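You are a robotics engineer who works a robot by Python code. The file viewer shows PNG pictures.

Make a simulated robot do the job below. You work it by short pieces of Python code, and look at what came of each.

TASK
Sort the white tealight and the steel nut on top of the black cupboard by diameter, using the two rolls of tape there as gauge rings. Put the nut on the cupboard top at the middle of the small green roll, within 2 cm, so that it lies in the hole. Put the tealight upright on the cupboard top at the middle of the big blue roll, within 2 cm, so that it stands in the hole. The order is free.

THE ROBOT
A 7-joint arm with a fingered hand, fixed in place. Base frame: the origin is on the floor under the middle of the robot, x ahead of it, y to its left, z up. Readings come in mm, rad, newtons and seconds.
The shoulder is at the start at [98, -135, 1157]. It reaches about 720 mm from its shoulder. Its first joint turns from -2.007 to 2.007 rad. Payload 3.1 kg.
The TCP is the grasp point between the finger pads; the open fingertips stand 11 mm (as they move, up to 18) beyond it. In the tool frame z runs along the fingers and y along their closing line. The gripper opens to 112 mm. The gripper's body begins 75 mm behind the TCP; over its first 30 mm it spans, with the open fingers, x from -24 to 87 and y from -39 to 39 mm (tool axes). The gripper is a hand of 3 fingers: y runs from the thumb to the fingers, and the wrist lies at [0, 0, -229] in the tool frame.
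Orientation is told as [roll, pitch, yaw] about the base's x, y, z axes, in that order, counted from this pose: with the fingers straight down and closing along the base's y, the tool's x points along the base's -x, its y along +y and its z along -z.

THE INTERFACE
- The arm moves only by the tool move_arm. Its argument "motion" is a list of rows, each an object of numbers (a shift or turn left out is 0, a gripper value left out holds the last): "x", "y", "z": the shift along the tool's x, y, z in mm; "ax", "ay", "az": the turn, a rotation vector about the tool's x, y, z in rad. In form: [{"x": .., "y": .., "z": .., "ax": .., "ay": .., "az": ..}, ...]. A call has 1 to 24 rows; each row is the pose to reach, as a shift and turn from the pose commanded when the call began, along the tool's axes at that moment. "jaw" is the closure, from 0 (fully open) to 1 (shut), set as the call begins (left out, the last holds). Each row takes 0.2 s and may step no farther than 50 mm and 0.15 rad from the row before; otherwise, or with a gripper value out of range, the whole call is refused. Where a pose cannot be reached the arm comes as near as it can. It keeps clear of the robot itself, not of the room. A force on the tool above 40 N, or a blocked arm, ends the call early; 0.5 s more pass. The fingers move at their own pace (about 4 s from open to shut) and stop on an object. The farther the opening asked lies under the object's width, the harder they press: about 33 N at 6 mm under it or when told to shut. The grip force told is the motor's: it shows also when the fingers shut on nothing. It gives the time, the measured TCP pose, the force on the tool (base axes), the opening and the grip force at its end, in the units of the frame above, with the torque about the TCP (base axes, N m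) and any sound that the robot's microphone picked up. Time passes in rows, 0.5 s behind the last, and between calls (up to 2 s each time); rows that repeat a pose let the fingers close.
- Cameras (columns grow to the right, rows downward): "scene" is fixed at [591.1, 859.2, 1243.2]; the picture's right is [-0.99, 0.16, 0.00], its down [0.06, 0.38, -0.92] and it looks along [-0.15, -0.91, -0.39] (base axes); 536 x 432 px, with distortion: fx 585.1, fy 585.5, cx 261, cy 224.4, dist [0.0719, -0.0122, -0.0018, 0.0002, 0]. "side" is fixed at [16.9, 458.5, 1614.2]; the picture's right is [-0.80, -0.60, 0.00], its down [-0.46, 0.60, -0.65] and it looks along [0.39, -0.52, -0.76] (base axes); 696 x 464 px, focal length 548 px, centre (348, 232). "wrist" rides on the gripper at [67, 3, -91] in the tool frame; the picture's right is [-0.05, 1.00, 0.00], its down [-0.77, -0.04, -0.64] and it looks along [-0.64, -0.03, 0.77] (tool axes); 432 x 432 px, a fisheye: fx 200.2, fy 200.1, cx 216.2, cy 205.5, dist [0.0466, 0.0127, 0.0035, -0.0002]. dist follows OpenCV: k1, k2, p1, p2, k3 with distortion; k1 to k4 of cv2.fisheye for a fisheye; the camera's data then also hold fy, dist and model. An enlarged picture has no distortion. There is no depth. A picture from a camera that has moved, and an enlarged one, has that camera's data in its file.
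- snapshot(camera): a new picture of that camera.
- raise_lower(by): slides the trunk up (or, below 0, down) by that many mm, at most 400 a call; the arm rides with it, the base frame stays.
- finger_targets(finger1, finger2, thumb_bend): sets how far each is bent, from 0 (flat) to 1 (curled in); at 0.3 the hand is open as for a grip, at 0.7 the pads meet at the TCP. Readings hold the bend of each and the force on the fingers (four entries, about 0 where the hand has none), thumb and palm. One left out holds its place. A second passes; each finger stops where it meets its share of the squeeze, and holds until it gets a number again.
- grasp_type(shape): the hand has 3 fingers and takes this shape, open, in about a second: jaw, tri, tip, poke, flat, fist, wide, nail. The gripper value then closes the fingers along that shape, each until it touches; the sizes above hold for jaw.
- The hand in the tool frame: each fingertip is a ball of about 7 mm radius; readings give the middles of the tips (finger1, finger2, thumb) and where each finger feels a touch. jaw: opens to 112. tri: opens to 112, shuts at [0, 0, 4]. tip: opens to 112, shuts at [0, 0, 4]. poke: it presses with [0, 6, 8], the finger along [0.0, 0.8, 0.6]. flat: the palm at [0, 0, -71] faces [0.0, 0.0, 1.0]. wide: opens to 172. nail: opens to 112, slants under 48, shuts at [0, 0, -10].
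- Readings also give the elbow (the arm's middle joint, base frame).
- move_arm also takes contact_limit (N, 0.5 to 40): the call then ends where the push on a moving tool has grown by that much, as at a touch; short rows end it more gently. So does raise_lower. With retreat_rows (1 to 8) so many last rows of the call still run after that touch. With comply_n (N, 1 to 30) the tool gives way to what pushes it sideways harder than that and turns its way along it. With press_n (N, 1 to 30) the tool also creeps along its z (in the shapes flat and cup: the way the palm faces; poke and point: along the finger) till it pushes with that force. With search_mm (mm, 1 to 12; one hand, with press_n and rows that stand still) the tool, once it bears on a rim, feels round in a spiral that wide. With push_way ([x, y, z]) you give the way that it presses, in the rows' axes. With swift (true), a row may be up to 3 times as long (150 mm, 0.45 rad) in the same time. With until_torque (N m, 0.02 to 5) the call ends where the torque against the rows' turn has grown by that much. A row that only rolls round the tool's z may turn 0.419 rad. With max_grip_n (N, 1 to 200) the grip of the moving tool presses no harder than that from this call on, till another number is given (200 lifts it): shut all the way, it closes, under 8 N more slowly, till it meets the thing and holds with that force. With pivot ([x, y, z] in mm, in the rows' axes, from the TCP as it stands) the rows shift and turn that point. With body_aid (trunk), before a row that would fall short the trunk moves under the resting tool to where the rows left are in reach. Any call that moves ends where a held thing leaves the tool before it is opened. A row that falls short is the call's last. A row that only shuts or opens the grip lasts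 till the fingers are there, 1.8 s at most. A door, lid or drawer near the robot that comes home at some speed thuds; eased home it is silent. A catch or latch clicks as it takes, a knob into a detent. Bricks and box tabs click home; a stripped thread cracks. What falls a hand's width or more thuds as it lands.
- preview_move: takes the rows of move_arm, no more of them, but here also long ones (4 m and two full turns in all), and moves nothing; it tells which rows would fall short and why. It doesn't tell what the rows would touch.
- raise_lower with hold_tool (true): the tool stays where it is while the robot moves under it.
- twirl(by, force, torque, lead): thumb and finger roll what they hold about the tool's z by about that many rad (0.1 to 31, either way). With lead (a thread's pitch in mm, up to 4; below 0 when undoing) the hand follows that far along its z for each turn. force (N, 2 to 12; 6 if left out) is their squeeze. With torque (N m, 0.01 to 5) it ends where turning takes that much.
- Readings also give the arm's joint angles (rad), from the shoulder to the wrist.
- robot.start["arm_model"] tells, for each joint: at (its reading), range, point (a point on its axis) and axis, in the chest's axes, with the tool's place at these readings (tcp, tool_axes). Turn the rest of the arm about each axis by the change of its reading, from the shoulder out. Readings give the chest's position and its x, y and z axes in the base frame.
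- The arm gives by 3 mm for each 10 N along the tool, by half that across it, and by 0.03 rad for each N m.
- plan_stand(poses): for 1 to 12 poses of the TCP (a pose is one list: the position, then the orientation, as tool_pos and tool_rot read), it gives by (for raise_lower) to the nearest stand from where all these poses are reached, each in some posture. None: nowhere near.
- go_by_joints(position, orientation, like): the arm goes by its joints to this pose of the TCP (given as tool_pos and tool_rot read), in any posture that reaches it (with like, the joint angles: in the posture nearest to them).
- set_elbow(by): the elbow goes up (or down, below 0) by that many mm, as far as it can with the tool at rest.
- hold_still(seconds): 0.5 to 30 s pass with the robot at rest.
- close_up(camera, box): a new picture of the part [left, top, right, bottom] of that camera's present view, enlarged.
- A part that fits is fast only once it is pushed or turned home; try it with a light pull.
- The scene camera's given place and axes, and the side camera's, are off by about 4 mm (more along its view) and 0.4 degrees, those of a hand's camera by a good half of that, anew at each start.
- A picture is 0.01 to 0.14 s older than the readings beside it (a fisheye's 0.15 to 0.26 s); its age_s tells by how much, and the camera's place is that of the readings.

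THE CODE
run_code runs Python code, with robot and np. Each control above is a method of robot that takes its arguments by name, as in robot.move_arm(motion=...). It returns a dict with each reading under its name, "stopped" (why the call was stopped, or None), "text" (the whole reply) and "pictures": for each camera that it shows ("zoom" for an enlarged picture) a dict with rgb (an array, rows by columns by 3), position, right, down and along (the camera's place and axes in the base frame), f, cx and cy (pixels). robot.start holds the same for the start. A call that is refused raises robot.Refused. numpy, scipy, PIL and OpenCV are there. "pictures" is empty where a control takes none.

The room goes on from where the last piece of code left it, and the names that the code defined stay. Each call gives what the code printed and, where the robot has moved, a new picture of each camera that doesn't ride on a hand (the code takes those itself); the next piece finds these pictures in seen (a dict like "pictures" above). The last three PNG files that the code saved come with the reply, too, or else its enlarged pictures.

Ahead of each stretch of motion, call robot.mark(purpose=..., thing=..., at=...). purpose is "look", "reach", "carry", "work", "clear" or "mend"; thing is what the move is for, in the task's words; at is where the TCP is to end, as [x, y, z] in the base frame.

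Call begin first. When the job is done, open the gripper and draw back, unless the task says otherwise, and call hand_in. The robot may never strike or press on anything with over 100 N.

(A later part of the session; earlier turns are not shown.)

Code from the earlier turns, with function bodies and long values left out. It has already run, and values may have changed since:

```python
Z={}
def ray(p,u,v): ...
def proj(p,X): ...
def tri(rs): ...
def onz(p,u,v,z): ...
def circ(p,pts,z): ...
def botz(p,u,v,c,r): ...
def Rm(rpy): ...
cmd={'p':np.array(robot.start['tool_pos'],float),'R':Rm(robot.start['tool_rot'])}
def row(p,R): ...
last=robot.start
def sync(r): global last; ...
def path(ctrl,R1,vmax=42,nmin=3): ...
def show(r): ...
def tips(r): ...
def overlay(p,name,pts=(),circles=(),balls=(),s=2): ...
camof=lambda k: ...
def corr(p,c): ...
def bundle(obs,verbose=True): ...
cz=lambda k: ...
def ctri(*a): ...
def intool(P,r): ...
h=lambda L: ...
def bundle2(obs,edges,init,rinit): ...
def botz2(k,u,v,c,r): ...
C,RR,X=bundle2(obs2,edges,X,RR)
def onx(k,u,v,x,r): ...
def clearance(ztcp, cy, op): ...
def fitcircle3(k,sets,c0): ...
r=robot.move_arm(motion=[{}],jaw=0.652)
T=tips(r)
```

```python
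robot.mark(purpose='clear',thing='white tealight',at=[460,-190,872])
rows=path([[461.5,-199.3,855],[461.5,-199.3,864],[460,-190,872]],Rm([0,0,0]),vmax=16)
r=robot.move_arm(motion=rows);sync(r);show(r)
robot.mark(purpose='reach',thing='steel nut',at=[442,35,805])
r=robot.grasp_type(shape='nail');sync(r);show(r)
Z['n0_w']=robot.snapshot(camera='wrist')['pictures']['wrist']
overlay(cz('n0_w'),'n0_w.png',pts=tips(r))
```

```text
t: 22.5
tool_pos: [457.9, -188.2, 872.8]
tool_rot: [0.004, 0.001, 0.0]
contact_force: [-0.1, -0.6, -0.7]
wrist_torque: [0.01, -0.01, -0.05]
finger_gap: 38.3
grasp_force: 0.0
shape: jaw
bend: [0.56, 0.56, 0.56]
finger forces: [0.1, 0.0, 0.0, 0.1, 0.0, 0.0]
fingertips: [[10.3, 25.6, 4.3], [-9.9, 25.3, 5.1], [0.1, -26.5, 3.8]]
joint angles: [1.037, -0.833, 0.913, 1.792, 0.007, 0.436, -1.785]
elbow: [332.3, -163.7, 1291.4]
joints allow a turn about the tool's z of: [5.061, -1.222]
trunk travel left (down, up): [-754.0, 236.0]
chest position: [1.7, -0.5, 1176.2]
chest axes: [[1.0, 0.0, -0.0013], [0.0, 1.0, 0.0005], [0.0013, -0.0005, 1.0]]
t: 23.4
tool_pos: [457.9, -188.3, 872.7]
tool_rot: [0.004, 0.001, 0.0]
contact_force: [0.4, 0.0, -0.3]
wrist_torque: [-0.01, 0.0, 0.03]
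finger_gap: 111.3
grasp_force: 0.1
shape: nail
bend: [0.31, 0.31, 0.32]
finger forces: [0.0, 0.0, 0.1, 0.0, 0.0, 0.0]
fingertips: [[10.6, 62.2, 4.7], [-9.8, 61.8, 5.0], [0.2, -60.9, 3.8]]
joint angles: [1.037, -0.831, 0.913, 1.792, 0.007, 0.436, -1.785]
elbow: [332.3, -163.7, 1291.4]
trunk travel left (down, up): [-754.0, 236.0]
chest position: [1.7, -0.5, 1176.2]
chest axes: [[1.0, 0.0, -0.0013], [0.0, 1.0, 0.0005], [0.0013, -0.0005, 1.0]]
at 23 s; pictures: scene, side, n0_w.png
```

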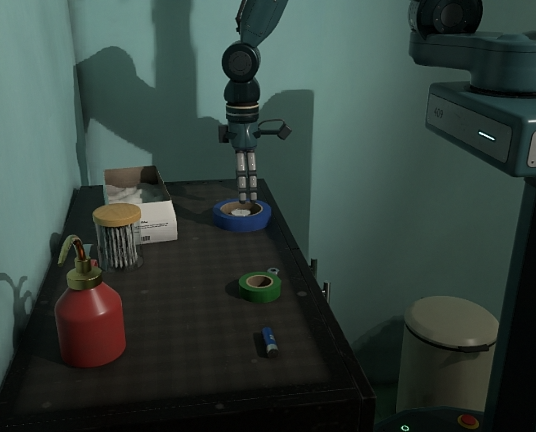

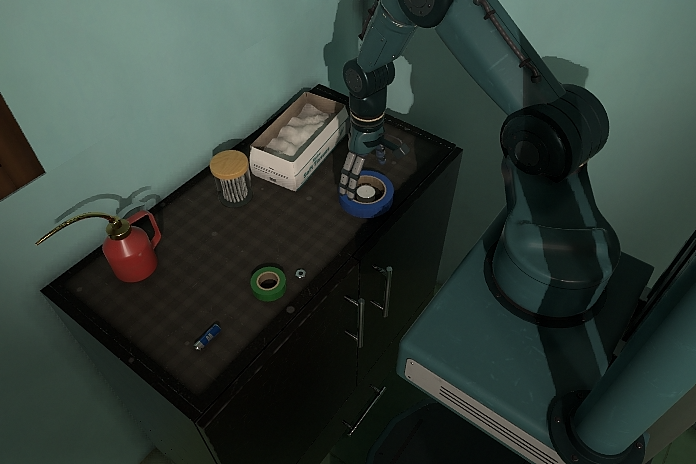

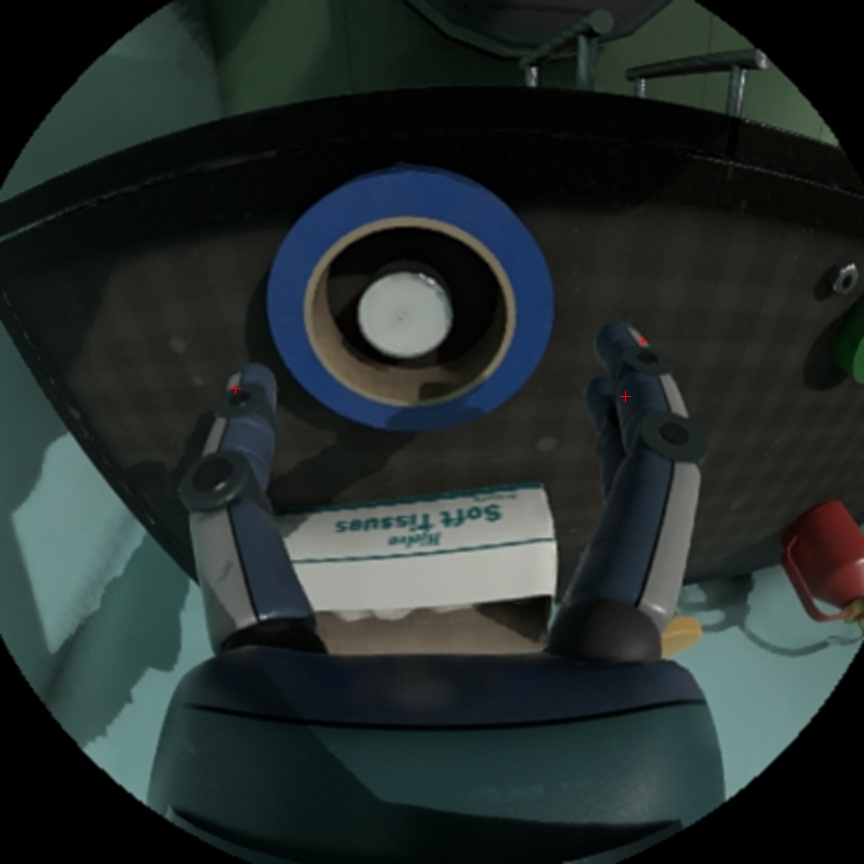

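```python
cs=np.array([onz(cz('n_side'),u,v,807.8) for u,v in [(362,158),(427,205),(408,270),(325,291),(262,247),(283,182)]])
c=cs.mean(0);an=np.angle(np.sum(np.exp(6j*np.arctan2(cs[:,1]-c[1],cs[:,0]-c[0]))))/6
yaw=float(an+np.pi/3);print(c,np.degrees(yaw))
robot.mark(purpose='reach',thing='steel nut',at=[442,35,805])
rows=path([[448,-40,878],[442,34.8,872],[442,34.8,834]],Rm([0,0,yaw]),vmax=25)
print(len(rows),robot.preview_move(motion=rows)['text'])
r=robot.move_arm(motion=rows,jaw=0.75);sync(r);show(r)
Z['n1_w']=robot.close_up(camera='wrist',box=[116,90,316,290])['pictures']['zoom']
Z['n1_side']=robot.close_up(camera='side',box=[250,230,350,297])['pictures']['zoom']
Z['n1_scene']=robot.close_up(camera='scene',box=[228,222,318,294])['pictures']['zoom']
T=tips(r)
for k in ('n1_w','n1_side','n1_scene'):
    overlay(cz(k),k+'.png',pts=list(T)+[X['n']],balls=[(t,7) for t in T],circles=[(X['g'],17.3)])
```

```text
[442.   34.8 807.8] 56.16480948247973
15 every row is in reach
fingertips at the last pose, as now bent (base frame): [[385.0, 59.0, 827.0], [396.0, 76.0, 827.0], [493.0, -1.0, 829.0]]
t: 27.6
tool_pos: [442.3, 33.1, 834.6]
tool_rot: [-0.002, 0.002, 0.984]
contact_force: [-0.7, -0.2, -0.1]
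wrist_torque: [0.0, 0.04, -0.02]
finger_gap: 29.9
grasp_force: 0.0
shape: nail
bend: [0.64, 0.65, 0.5]
finger forces: [0.1, 0.0, 0.1, 0.0, 0.0, 0.0]
fingertips: [[10.2, 21.0, -9.7], [-11.0, 19.8, -10.6], [-0.5, -22.9, -11.6]]
joint angles: [0.771, -1.208, 1.009, 1.864, -0.014, 0.267, -2.105]
elbow: [354.1, -6.9, 1274.2]
joints allow a turn about the tool's z of: [5.236, -0.873]
trunk travel left (down, up): [-754.0, 236.0]
chest position: [1.0, 0.5, 1176.0]
chest axes: [[1.0, 0.0, -0.0015], [0.0, 1.0, -0.0006], [0.0015, 0.0006, 1.0]]
at 28 s; pictures: scene, side, n1_w.png, n1_side.png, n1_scene.png
```

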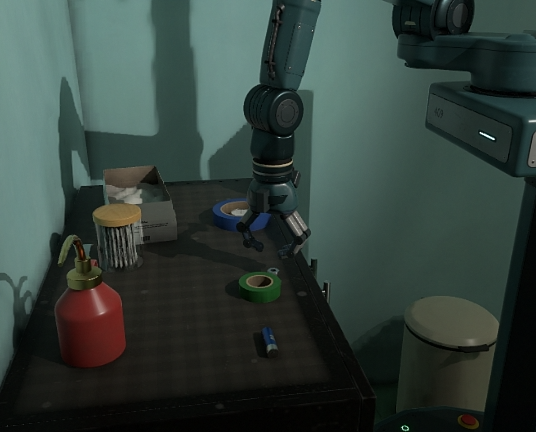

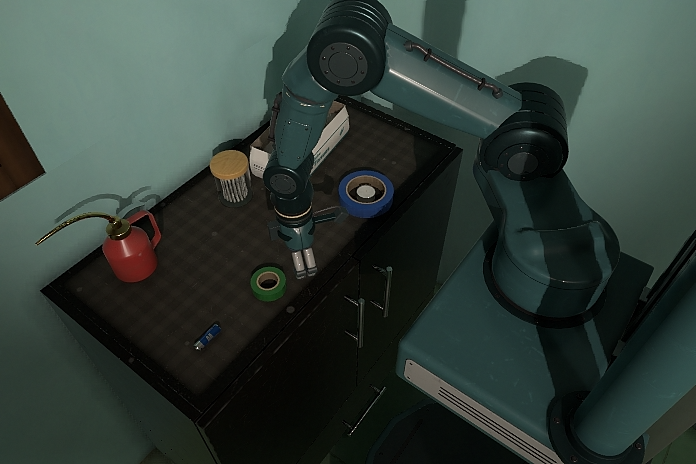

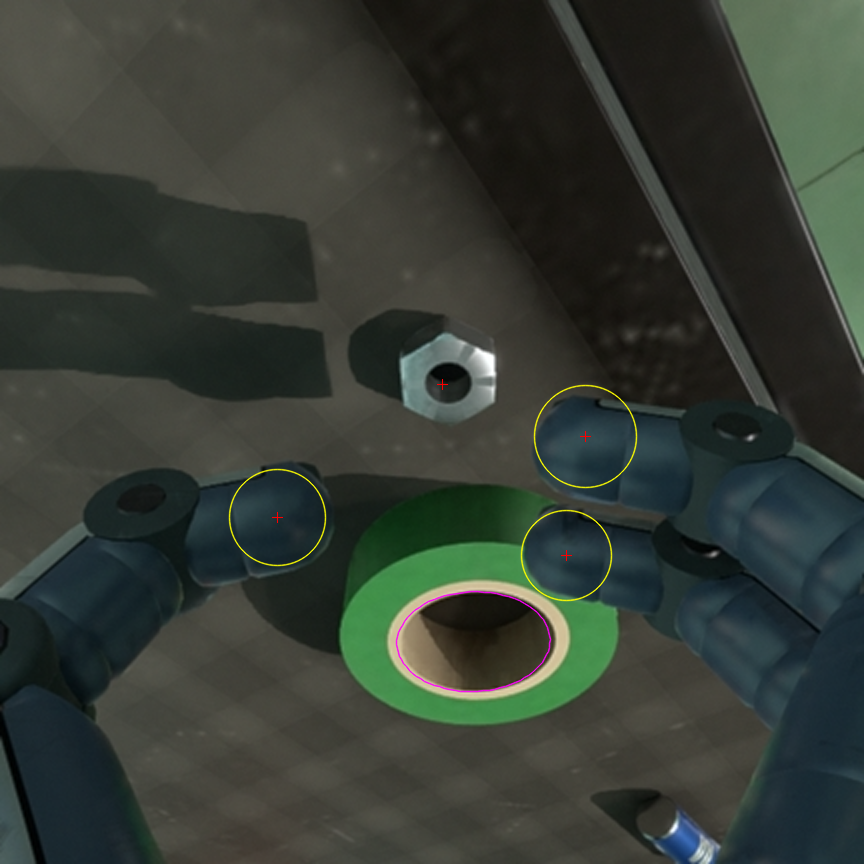

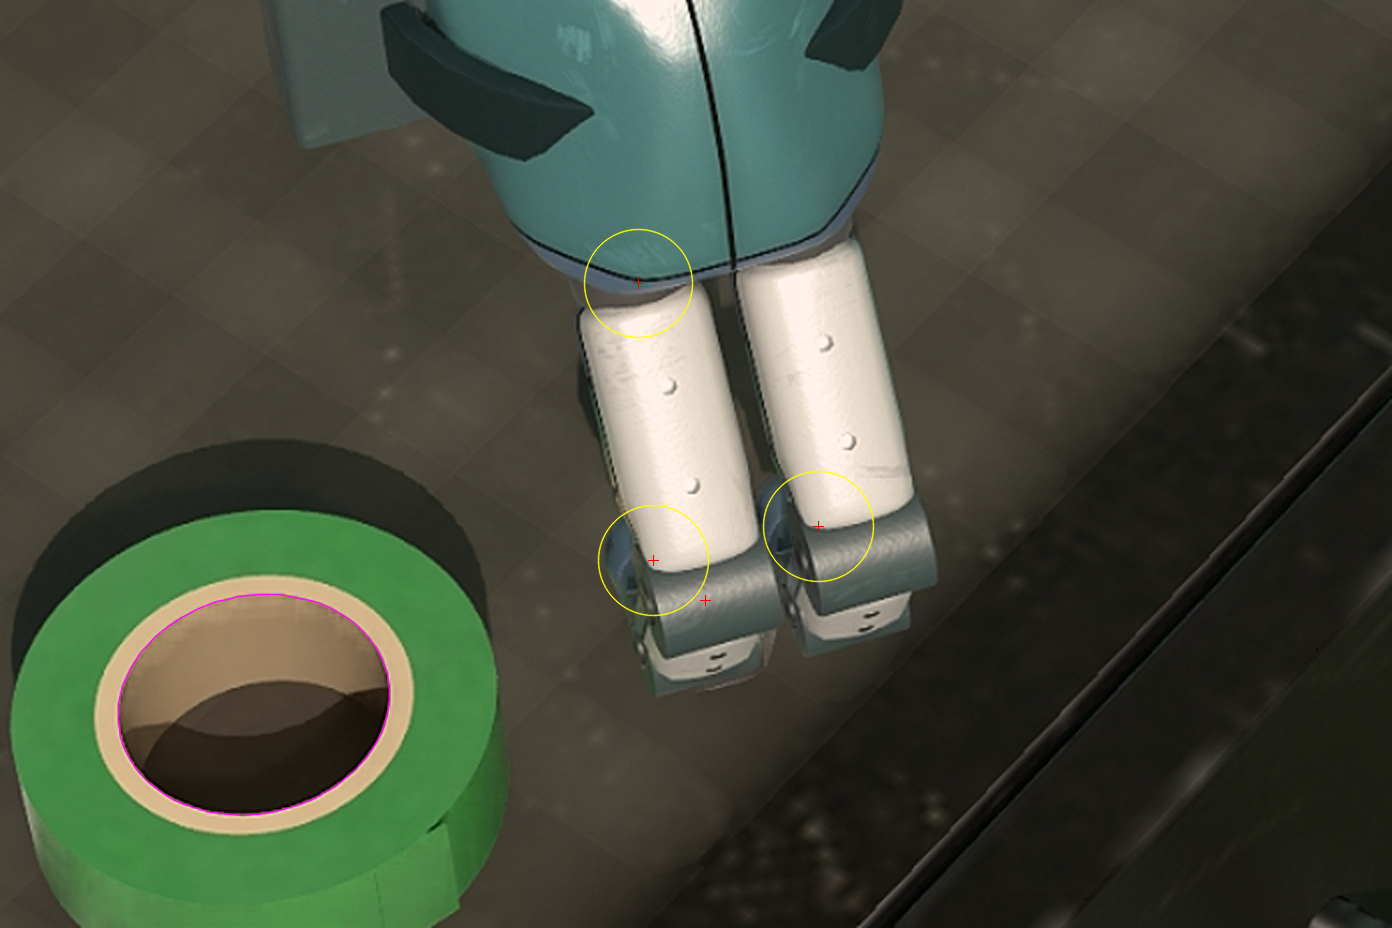

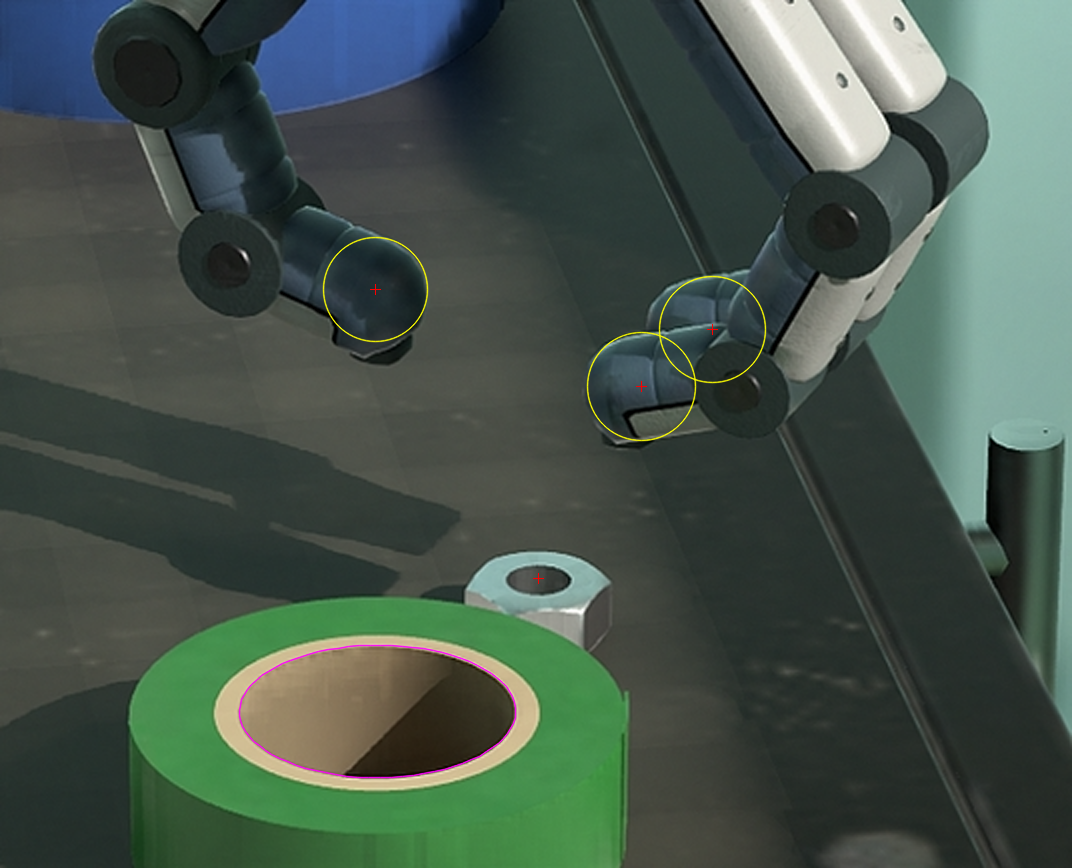

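```python
rn1=last
N=onz(cz('n1_w'),448.5/2,383/2,808.6);print('nut',N,intool(N,rn1))
G=circ(cz('n1_w'),h([(401,641),(556,641),(478,590),(478,691)]),819.7);print('green',G)
print(ctri(('n1_w',448.5/2,383/2),('n1_scene',539/2,580/2),('g_side',485.5,187.5)))
tgt=np.array([*(0.6*N[:2]+0.4*X['n'][:2]),802.5])
robot.mark(purpose='reach',thing='steel nut',at=[float(tgt[0]),float(tgt[1]),798])
rows=path([[tgt[0],tgt[1],822],tgt],cmd['R'],vmax=10)
r=robot.move_arm(motion=rows);sync(r);show(r)
Z['n2_w']=robot.close_up(camera='wrist',box=[146,130,286,270])['pictures']['zoom']
Z['n2_scene']=robot.close_up(camera='scene',box=[228,222,318,294])['pictures']['zoom']
T=tips(r)
for k in ('n2_w','n2_scene'):
    overlay(cz(k),k+'.png',pts=list(T)+[X['n']],balls=[(t,7) for t in T],circles=[(X['g'],17.3)])
```

```text
nut [440.9  35.3 808.6] [-1.1  2.5 26. ]
green [471.   88.6  17.5]
(array([441.6,  35.1, 808.7]), [0.7, 0.4, 0.4])
t: 29.0
tool_pos: [440.6, 36.4, 799.1]
tool_rot: [-0.002, 0.002, 0.984]
contact_force: [0.7, -0.4, 0.3]
wrist_torque: [0.0, 0.0, -0.03]
finger_gap: 29.9
grasp_force: 0.0
shape: nail
bend: [0.64, 0.65, 0.5]
finger forces: [0.1, 0.0, 0.0, 0.0, 0.0, 0.0]
fingertips: [[10.2, 21.0, -9.7], [-11.0, 19.8, -10.6], [-0.5, -22.9, -11.6]]
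joint angles: [0.745, -1.189, 1.136, 1.806, -0.021, 0.197, -2.093]
elbow: [369.2, 2.9, 1246.1]
joints allow a turn about the tool's z of: [5.061, -0.873]
trunk travel left (down, up): [-754.0, 236.0]
chest position: [1.1, 0.5, 1176.0]
chest axes: [[1.0, 0.0, -0.0016], [0.0, 1.0, -0.0007], [0.0016, 0.0007, 1.0]]
at 29 s; pictures: scene, side, n2_w.png, n2_scene.png
```

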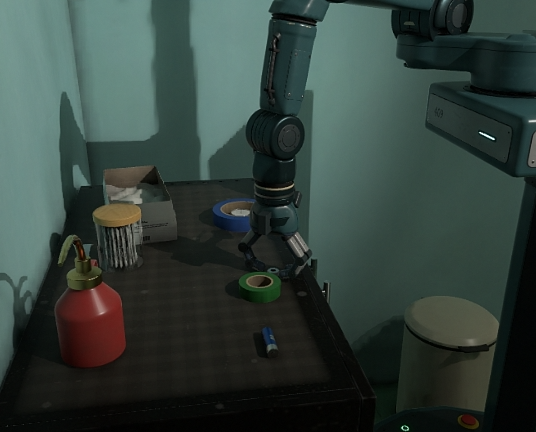

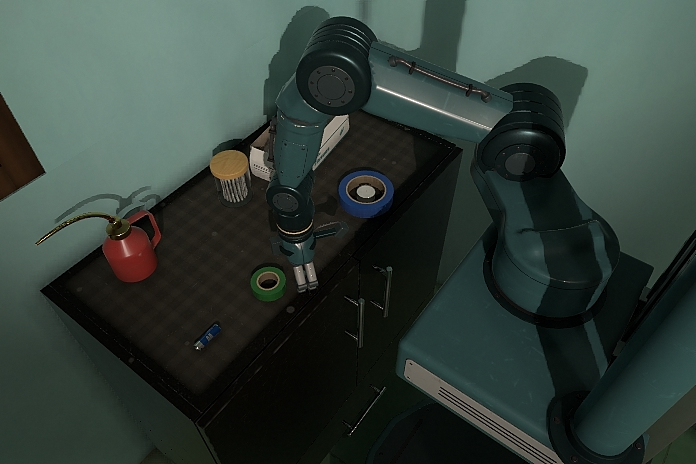

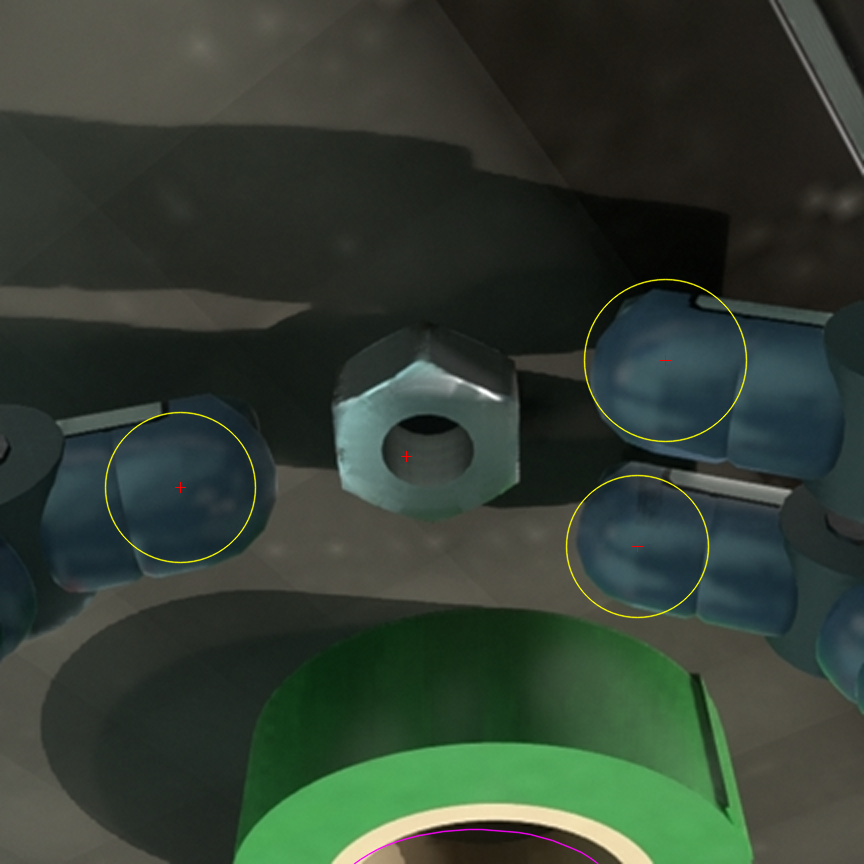

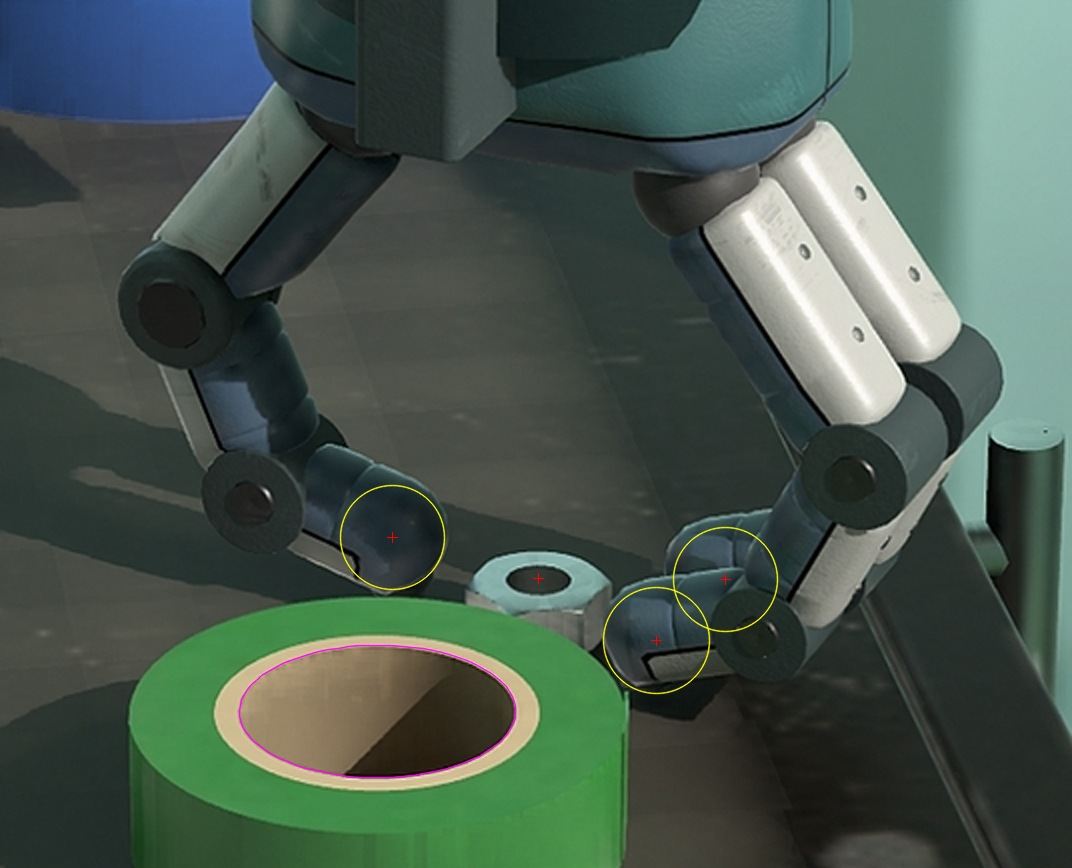

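```python
rn2=last
N=onz(cz('n2_w'),428/2,451/2,808.6);print('nut',N,intool(N,rn2))
robot.mark(purpose='reach',thing='steel nut',at=[440.6,36.4,797])
r=robot.move_arm(motion=[{}]*4,press_n=3);sync(r);show(r)
Z['n3_w']=robot.close_up(camera='wrist',box=[146,130,286,270])['pictures']['zoom']
Z['n3_scene']=robot.close_up(camera='scene',box=[228,222,318,294])['pictures']['zoom']
T=tips(r)
for k in ('n3_w','n3_scene'):
    overlay(cz(k),k+'.png',pts=list(T)+[X['n']])
```

```text
nut [440.   35.6 808.6] [ 1.   0.  -9.5]
t: 30.3
tool_pos: [441.1, 36.7, 796.4]
tool_rot: [-0.002, 0.0, 0.984]
contact_force: [0.2, -0.6, 1.9]
mean force: [0.01, -0.01, 0.13]
wrist_torque: [0.02, 0.02, -0.05]
finger_gap: 29.9
grasp_force: 0.0
shape: nail
bend: [0.64, 0.65, 0.5]
finger forces: [0.1, 0.6, 0.0, 0.1, 0.0, 0.1]
fingertips: [[10.2, 21.0, -9.7], [-11.0, 19.8, -10.6], [-0.5, -22.9, -11.6]]
touch: [-, [-10.0, 17.6, -3.3], -]
joint angles: [0.744, -1.185, 1.148, 1.799, -0.021, 0.192, -2.094]
elbow: [370.3, 3.2, 1240.7]
joints allow a turn about the tool's z of: [6.283, -0.873]
trunk travel left (down, up): [-754.0, 236.0]
chest position: [1.0, 0.6, 1176.0]
chest axes: [[1.0, 0.0, -0.0015], [0.0, 1.0, -0.0008], [0.0015, 0.0008, 1.0]]
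at 30 s; pictures: scene, side, n3_w.png, n3_scene.png
```

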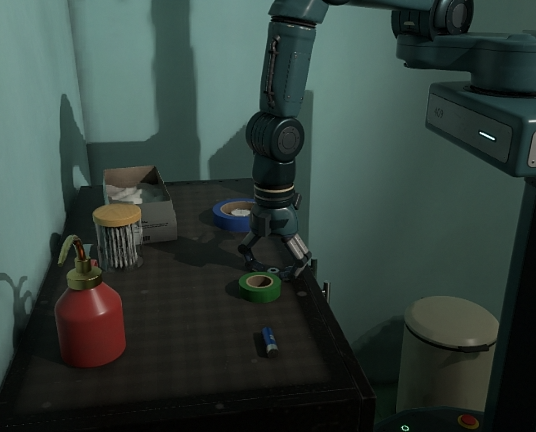

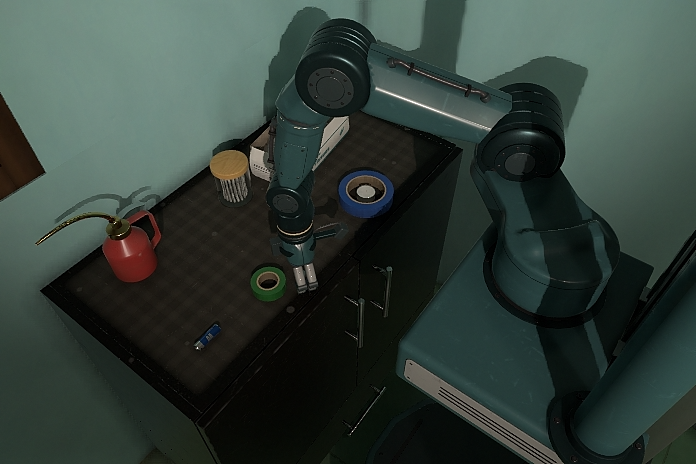

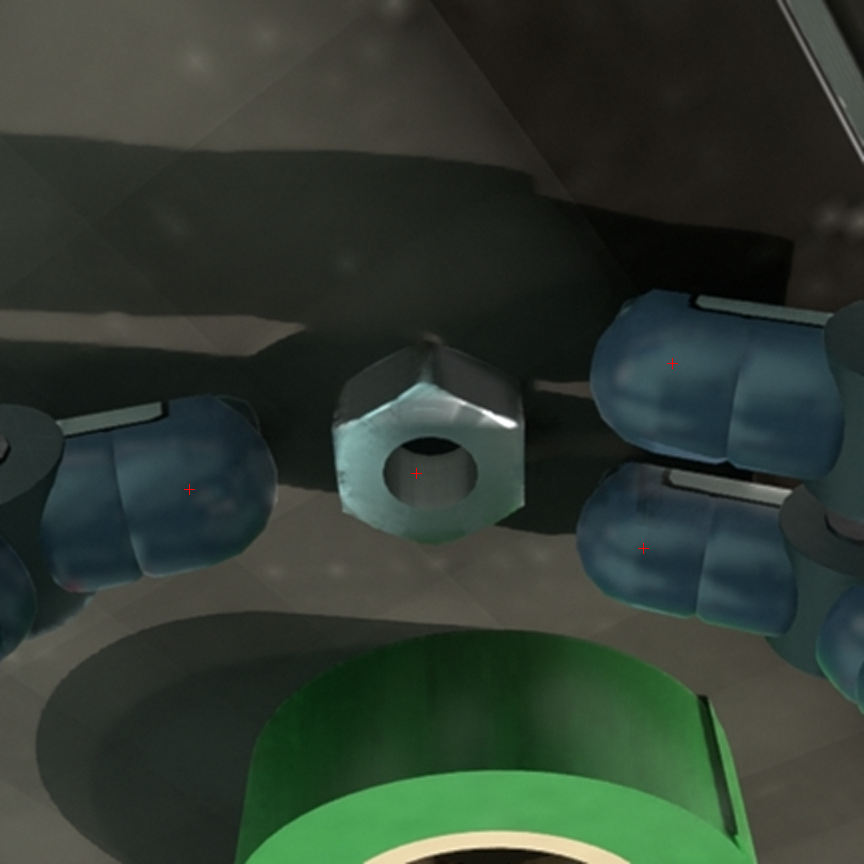

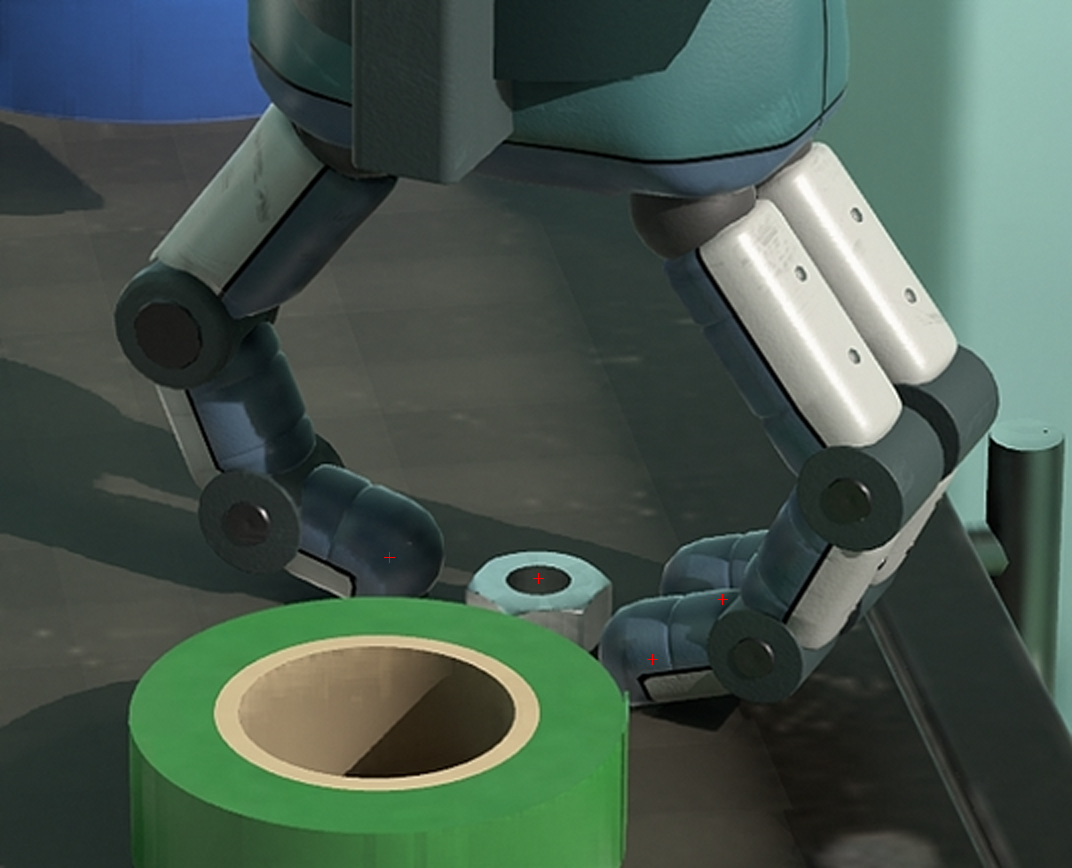

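```python
r=robot.move_arm(motion=[{}]*5,press_n=3,jaw=0.925,max_grip_n=5);sync(r);show(r)
Z['n4_w']=robot.close_up(camera='wrist',box=[146,130,286,270])['pictures']['zoom']
Z['n4_scene']=robot.close_up(camera='scene',box=[228,222,318,294])['pictures']['zoom']
T=tips(r)
for k in ('n4_w','n4_scene'):
    overlay(cz(k),k+'.png',pts=list(T)+[X['n']])
```

```text
t: 32.3
tool_pos: [441.2, 37.2, 796.9]
tool_rot: [-0.002, 0.0, 0.984]
contact_force: [0.8, 1.2, 4.5]
mean force: [-0.9, 0.08, 2.38]
wrist_torque: [0.05, 0.03, -0.01]
finger_gap: 11.0
grasp_force: 5.6
shape: nail
bend: [0.73, 0.73, 0.91]
finger forces: [4.3, 4.5, 0.1, 0.0, 4.2, 0.1]
fingertips: [[10.0, 10.8, -9.4], [-11.4, 10.4, -9.9], [-0.9, -13.1, -10.6]]
touch: [[7.3, 8.9, -7.2], [-7.7, 9.1, -6.1], [-0.3, -7.7, -10.8]]
joint angles: [0.74, -1.182, 1.152, 1.794, -0.017, 0.19, -2.096]
elbow: [371.3, 2.0, 1241.8]
joints allow a turn about the tool's z of: [6.283, -0.873]
trunk travel left (down, up): [-754.0, 236.0]
chest position: [0.5, 0.5, 1176.0]
chest axes: [[1.0, 0.0, -0.0011], [0.0, 1.0, -0.0007], [0.0011, 0.0007, 1.0]]
at 32 s; pictures: scene, side, n4_w.png, n4_scene.png
```

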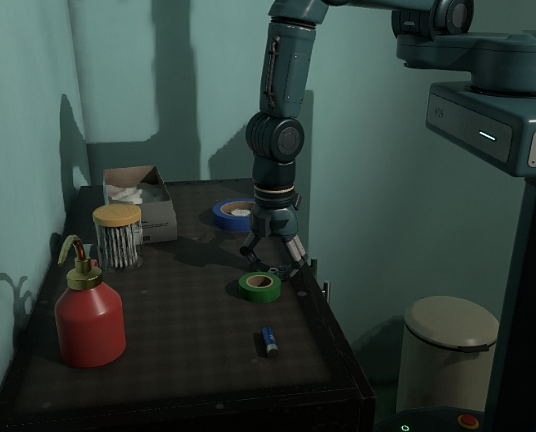

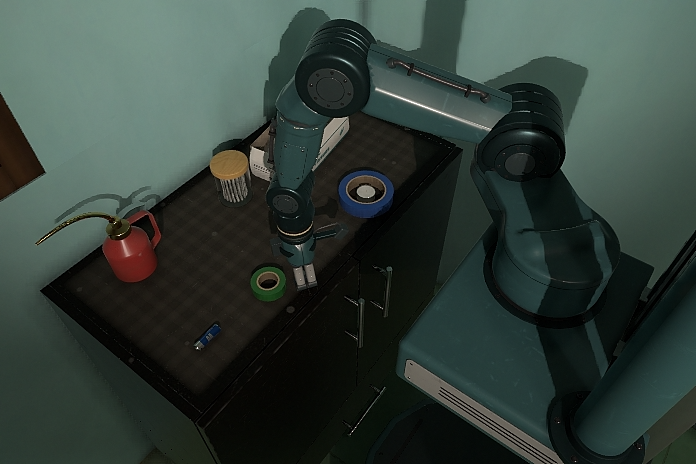

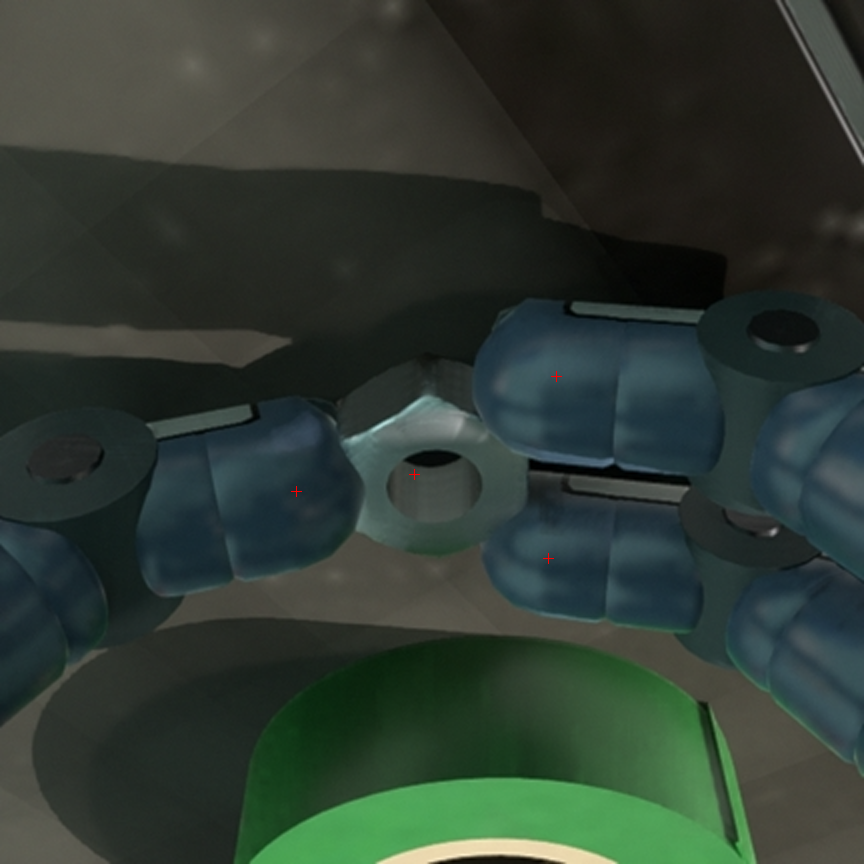

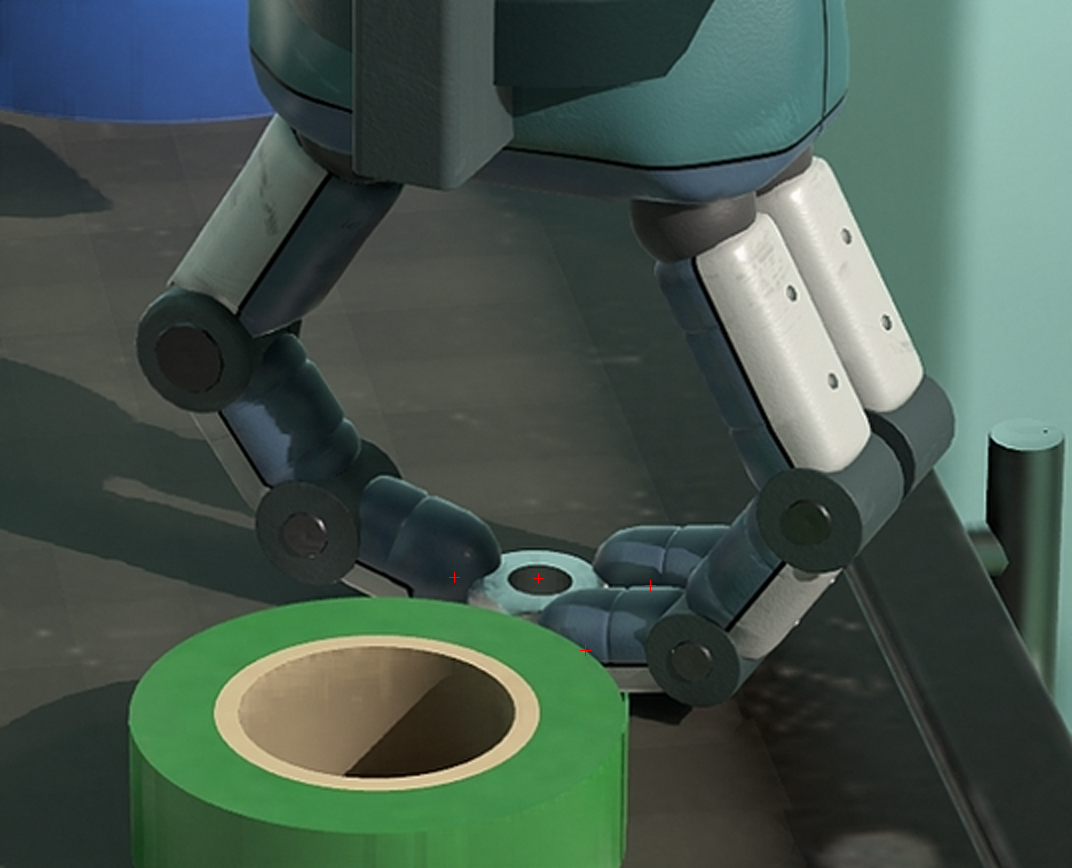

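```python
rn4=last
g=np.array([471.2,88.8]);p0=cmd['p'].copy()
robot.mark(purpose='carry',thing='steel nut',at=[471.2,88.8,817])
W=[(0,4),(0,11),(0,19),(0.01,27),(0.08,33),(0.25,37),(0.5,38),(0.75,37),(0.92,34),(0.99,30.5),(1,28)]
rows=[row([*(p0[:2]+(g-p0[:2])*u),p0[2]+dz],cmd['R']) for u,dz in W]
r=robot.move_arm(motion=rows);sync(r);show(r)
Z['n5_w']=robot.close_up(camera='wrist',box=[136,110,296,270])['pictures']['zoom']
Z['n5_scene']=robot.close_up(camera='scene',box=[215,236,305,308])['pictures']['zoom']
T=tips(r)
for k in ('n5_w','n5_scene'):
    overlay(cz(k),k+'.png',pts=list(T),circles=[(X['g'],17.3)])
```

```text
t: 34.8
tool_pos: [470.5, 88.4, 822.3]
tool_rot: [-0.002, 0.002, 0.984]
contact_force: [0.1, 0.5, 0.3]
wrist_torque: [0.05, 0.04, 0.0]
finger_gap: 10.6
grasp_force: 4.6
shape: nail
bend: [0.73, 0.72, 0.91]
finger forces: [2.5, 2.5, 0.0, 0.0, 3.4, 0.1]
fingertips: [[10.0, 10.8, -9.4], [-11.4, 10.4, -9.9], [-0.9, -13.1, -10.6]]
touch: [[5.3, 6.6, -6.4], [-5.5, 7.0, -6.8], [-0.6, -8.9, -11.1]]
joint angles: [0.597, -1.114, 1.103, 1.677, -0.012, 0.36, -2.026]
elbow: [371.0, 35.3, 1253.2]
joints allow a turn about the tool's z of: [5.236, -0.873]
trunk travel left (down, up): [-754.0, 236.0]
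chest position: [1.3, 0.9, 1176.0]
chest axes: [[1.0, 0.0, -0.0018], [0.0, 1.0, -0.001], [0.0018, 0.001, 1.0]]
at 35 s; pictures: scene, side, n5_w.png, n5_scene.png
```

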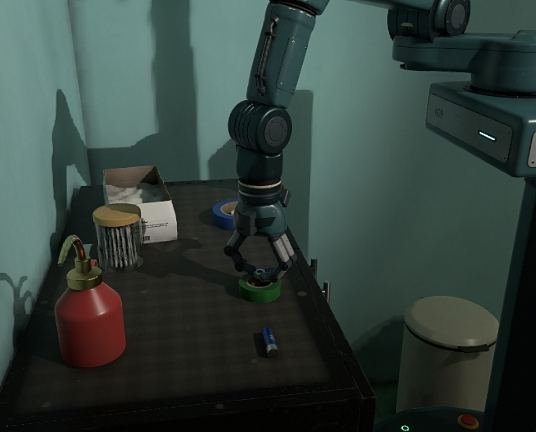

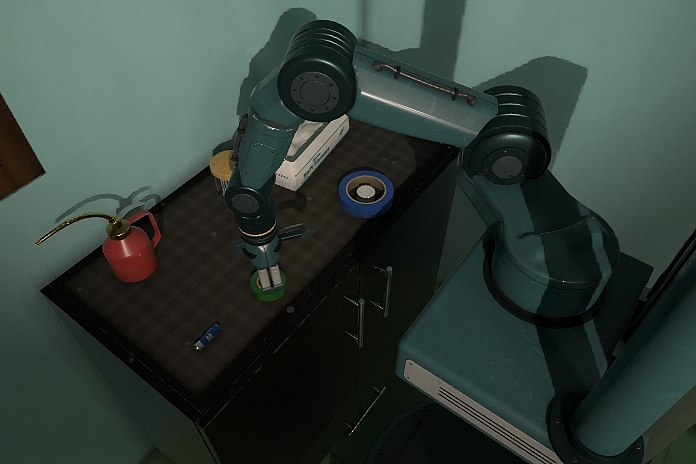

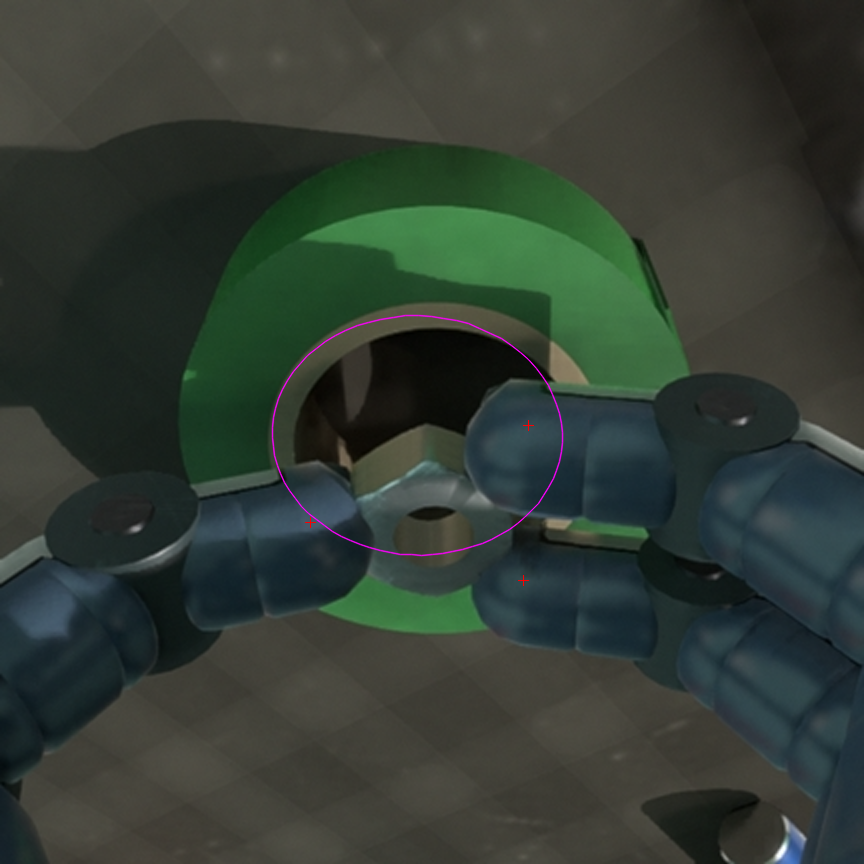

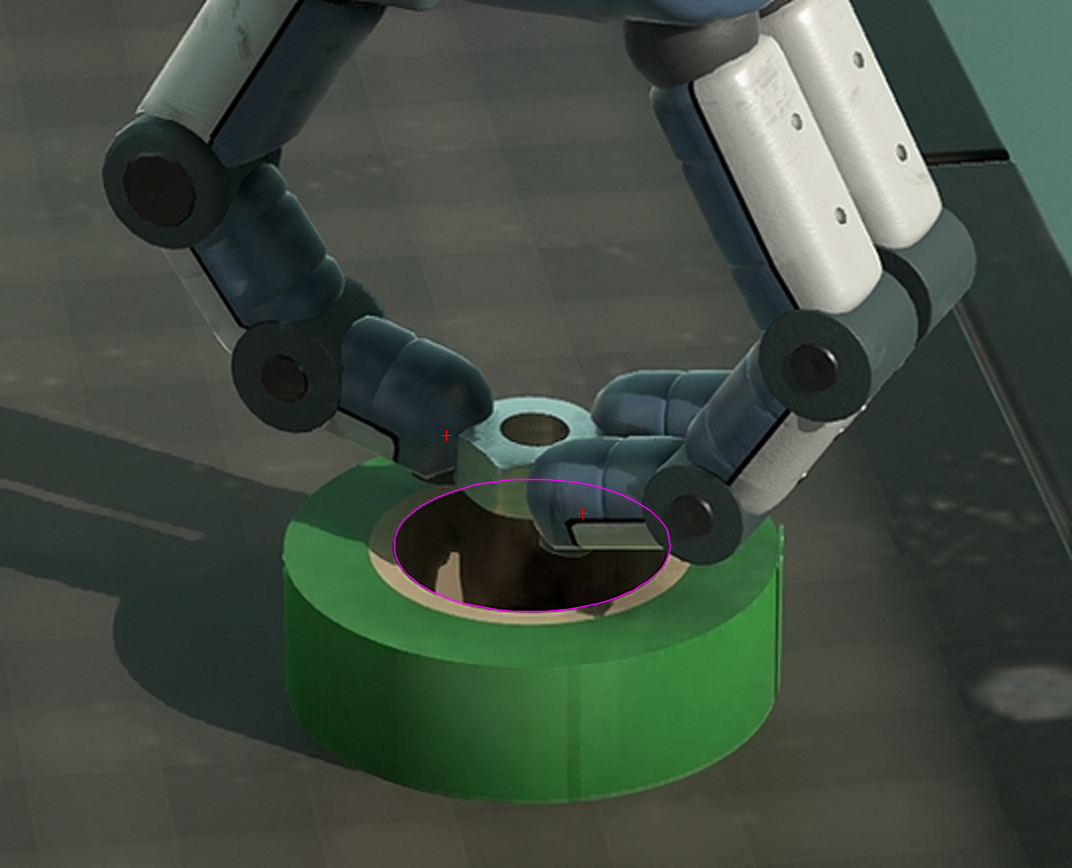

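```python
rn5=last
sets=[(h([(437,328),(293,445),(340,357),(530,357)]),17.3),(h([(435,205),(178,425),(440,634),(240,280),(600,255)]),31.0)]
c,e=fitcircle3('n5_w',sets,X['g']);print('roll',c,e,intool(c,rn5))
c2=circ(cz('n5_w'),sets[1][0],819.7);print(c2)
for zz in (834,835,836,837):
    print(zz,'wrist',onz(cz('n5_w'),433/2,537/2,zz-819.7+c[2])-c,'scene',onz(cz('n5_scene'),535/2,429/2,zz)-X['g'])
```

```text
roll [471.3  90.7 819.2] [-0.  -0.   0.1 -0.   0.1 -0.1  0.  -0.  -0.1] [-2.3  0.6  3.1]
[471.1  90.4  30.9]
834 wrist [ 0.7  0.5 14.3] scene [-1.1 -3.9 14.2]
835 wrist [ 0.2 -0.2 15.3] scene [-0.8 -2.  15.2]
836 wrist [-0.4 -0.9 16.3] scene [-0.5 -0.1 16.2]
837 wrist [-0.9 -1.6 17.3] scene [-0.2  1.8 17.2]
at 35 s; pictures: none, as the robot has not moved
```

```python
robot.mark(purpose='carry',thing='steel nut',at=[470.8,89,816.5])
r=robot.move_arm(motion=[dict(x=-0.3,z=2.5),dict(x=-0.5,z=4.5),dict(x=-0.5,z=5.8)],contact_limit=2);sync(r);show(r)
Z['n6_scene']=robot.close_up(camera='scene',box=[215,236,305,308])['pictures']['zoom']
overlay(cz('n6_scene'),'n6_scene.png')
if np.linalg.norm(cmd['p'][:2]-[470.8,89])<2.5 and r['contact_force'][2]<3:
    robot.mark(purpose='clear',thing='steel nut',at=cmd['p'].tolist())
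    r=robot.move_arm(motion=[{}],jaw=0.78);sync(r);show(r)
Z['n7_w']=robot.close_up(camera='wrist',box=[136,110,296,270])['pictures']['zoom']
Z['n7_scene']=robot.close_up(camera='scene',box=[215,236,305,308])['pictures']['zoom']
for k in ('n7_w','n7_scene'):
    overlay(cz(k),k+'.png',circles=[(X['g'],17.3)])
```

```text
t: 35.7
tool_pos: [470.7, 88.3, 817.0]
tool_rot: [-0.002, 0.002, 0.984]
contact_force: [-0.1, 0.6, -0.4]
wrist_torque: [-0.04, 0.02, 0.0]
finger_gap: 10.6
grasp_force: 5.1
shape: nail
bend: [0.73, 0.72, 0.91]
finger forces: [2.5, 2.5, 0.0, 0.0, 3.4, 0.0]
fingertips: [[10.0, 10.8, -9.4], [-11.4, 10.4, -9.9], [-0.9, -13.1, -10.6]]
touch: [[4.9, 6.0, -7.2], [-4.6, 7.0, -6.9], [0.1, -7.8, -11.3]]
joint angles: [0.593, -1.108, 1.121, 1.667, -0.012, 0.353, -2.028]
elbow: [372.8, 35.8, 1249.4]
joints allow a turn about the tool's z of: [5.236, -0.873]
trunk travel left (down, up): [-754.0, 236.0]
chest position: [1.2, 0.9, 1176.0]
chest axes: [[1.0, 0.0, -0.0017], [0.0, 1.0, -0.001], [0.0017, 0.001, 1.0]]
t: 36.9
tool_pos: [470.8, 88.3, 817.2]
tool_rot: [-0.002, 0.002, 0.984]
contact_force: [-0.2, 0.0, -0.8]
mean force: [-0.19, -0.23, -0.38]
wrist_torque: [0.01, -0.01, -0.02]
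finger_gap: 22.6
grasp_force: 0.1
shape: nail
bend: [0.67, 0.67, 0.5]
finger forces: [0.1, 0.1, 0.0, 0.0, 0.1, 0.0]
fingertips: [[10.1, 19.5, -10.0], [-9.3, 19.2, -10.0], [0.0, -20.6, -11.1]]
joint angles: [0.593, -1.108, 1.121, 1.667, -0.012, 0.353, -2.028]
elbow: [372.8, 35.8, 1249.4]
joints allow a turn about the tool's z of: [5.236, -0.873]
trunk travel left (down, up): [-754.0, 236.0]
chest position: [1.2, 0.9, 1176.0]
chest axes: [[1.0, 0.0, -0.0017], [0.0, 1.0, -0.001], [0.0017, 0.001, 1.0]]
at 37 s; pictures: scene, side, n6_scene.png, n7_w.png, n7_scene.png
```

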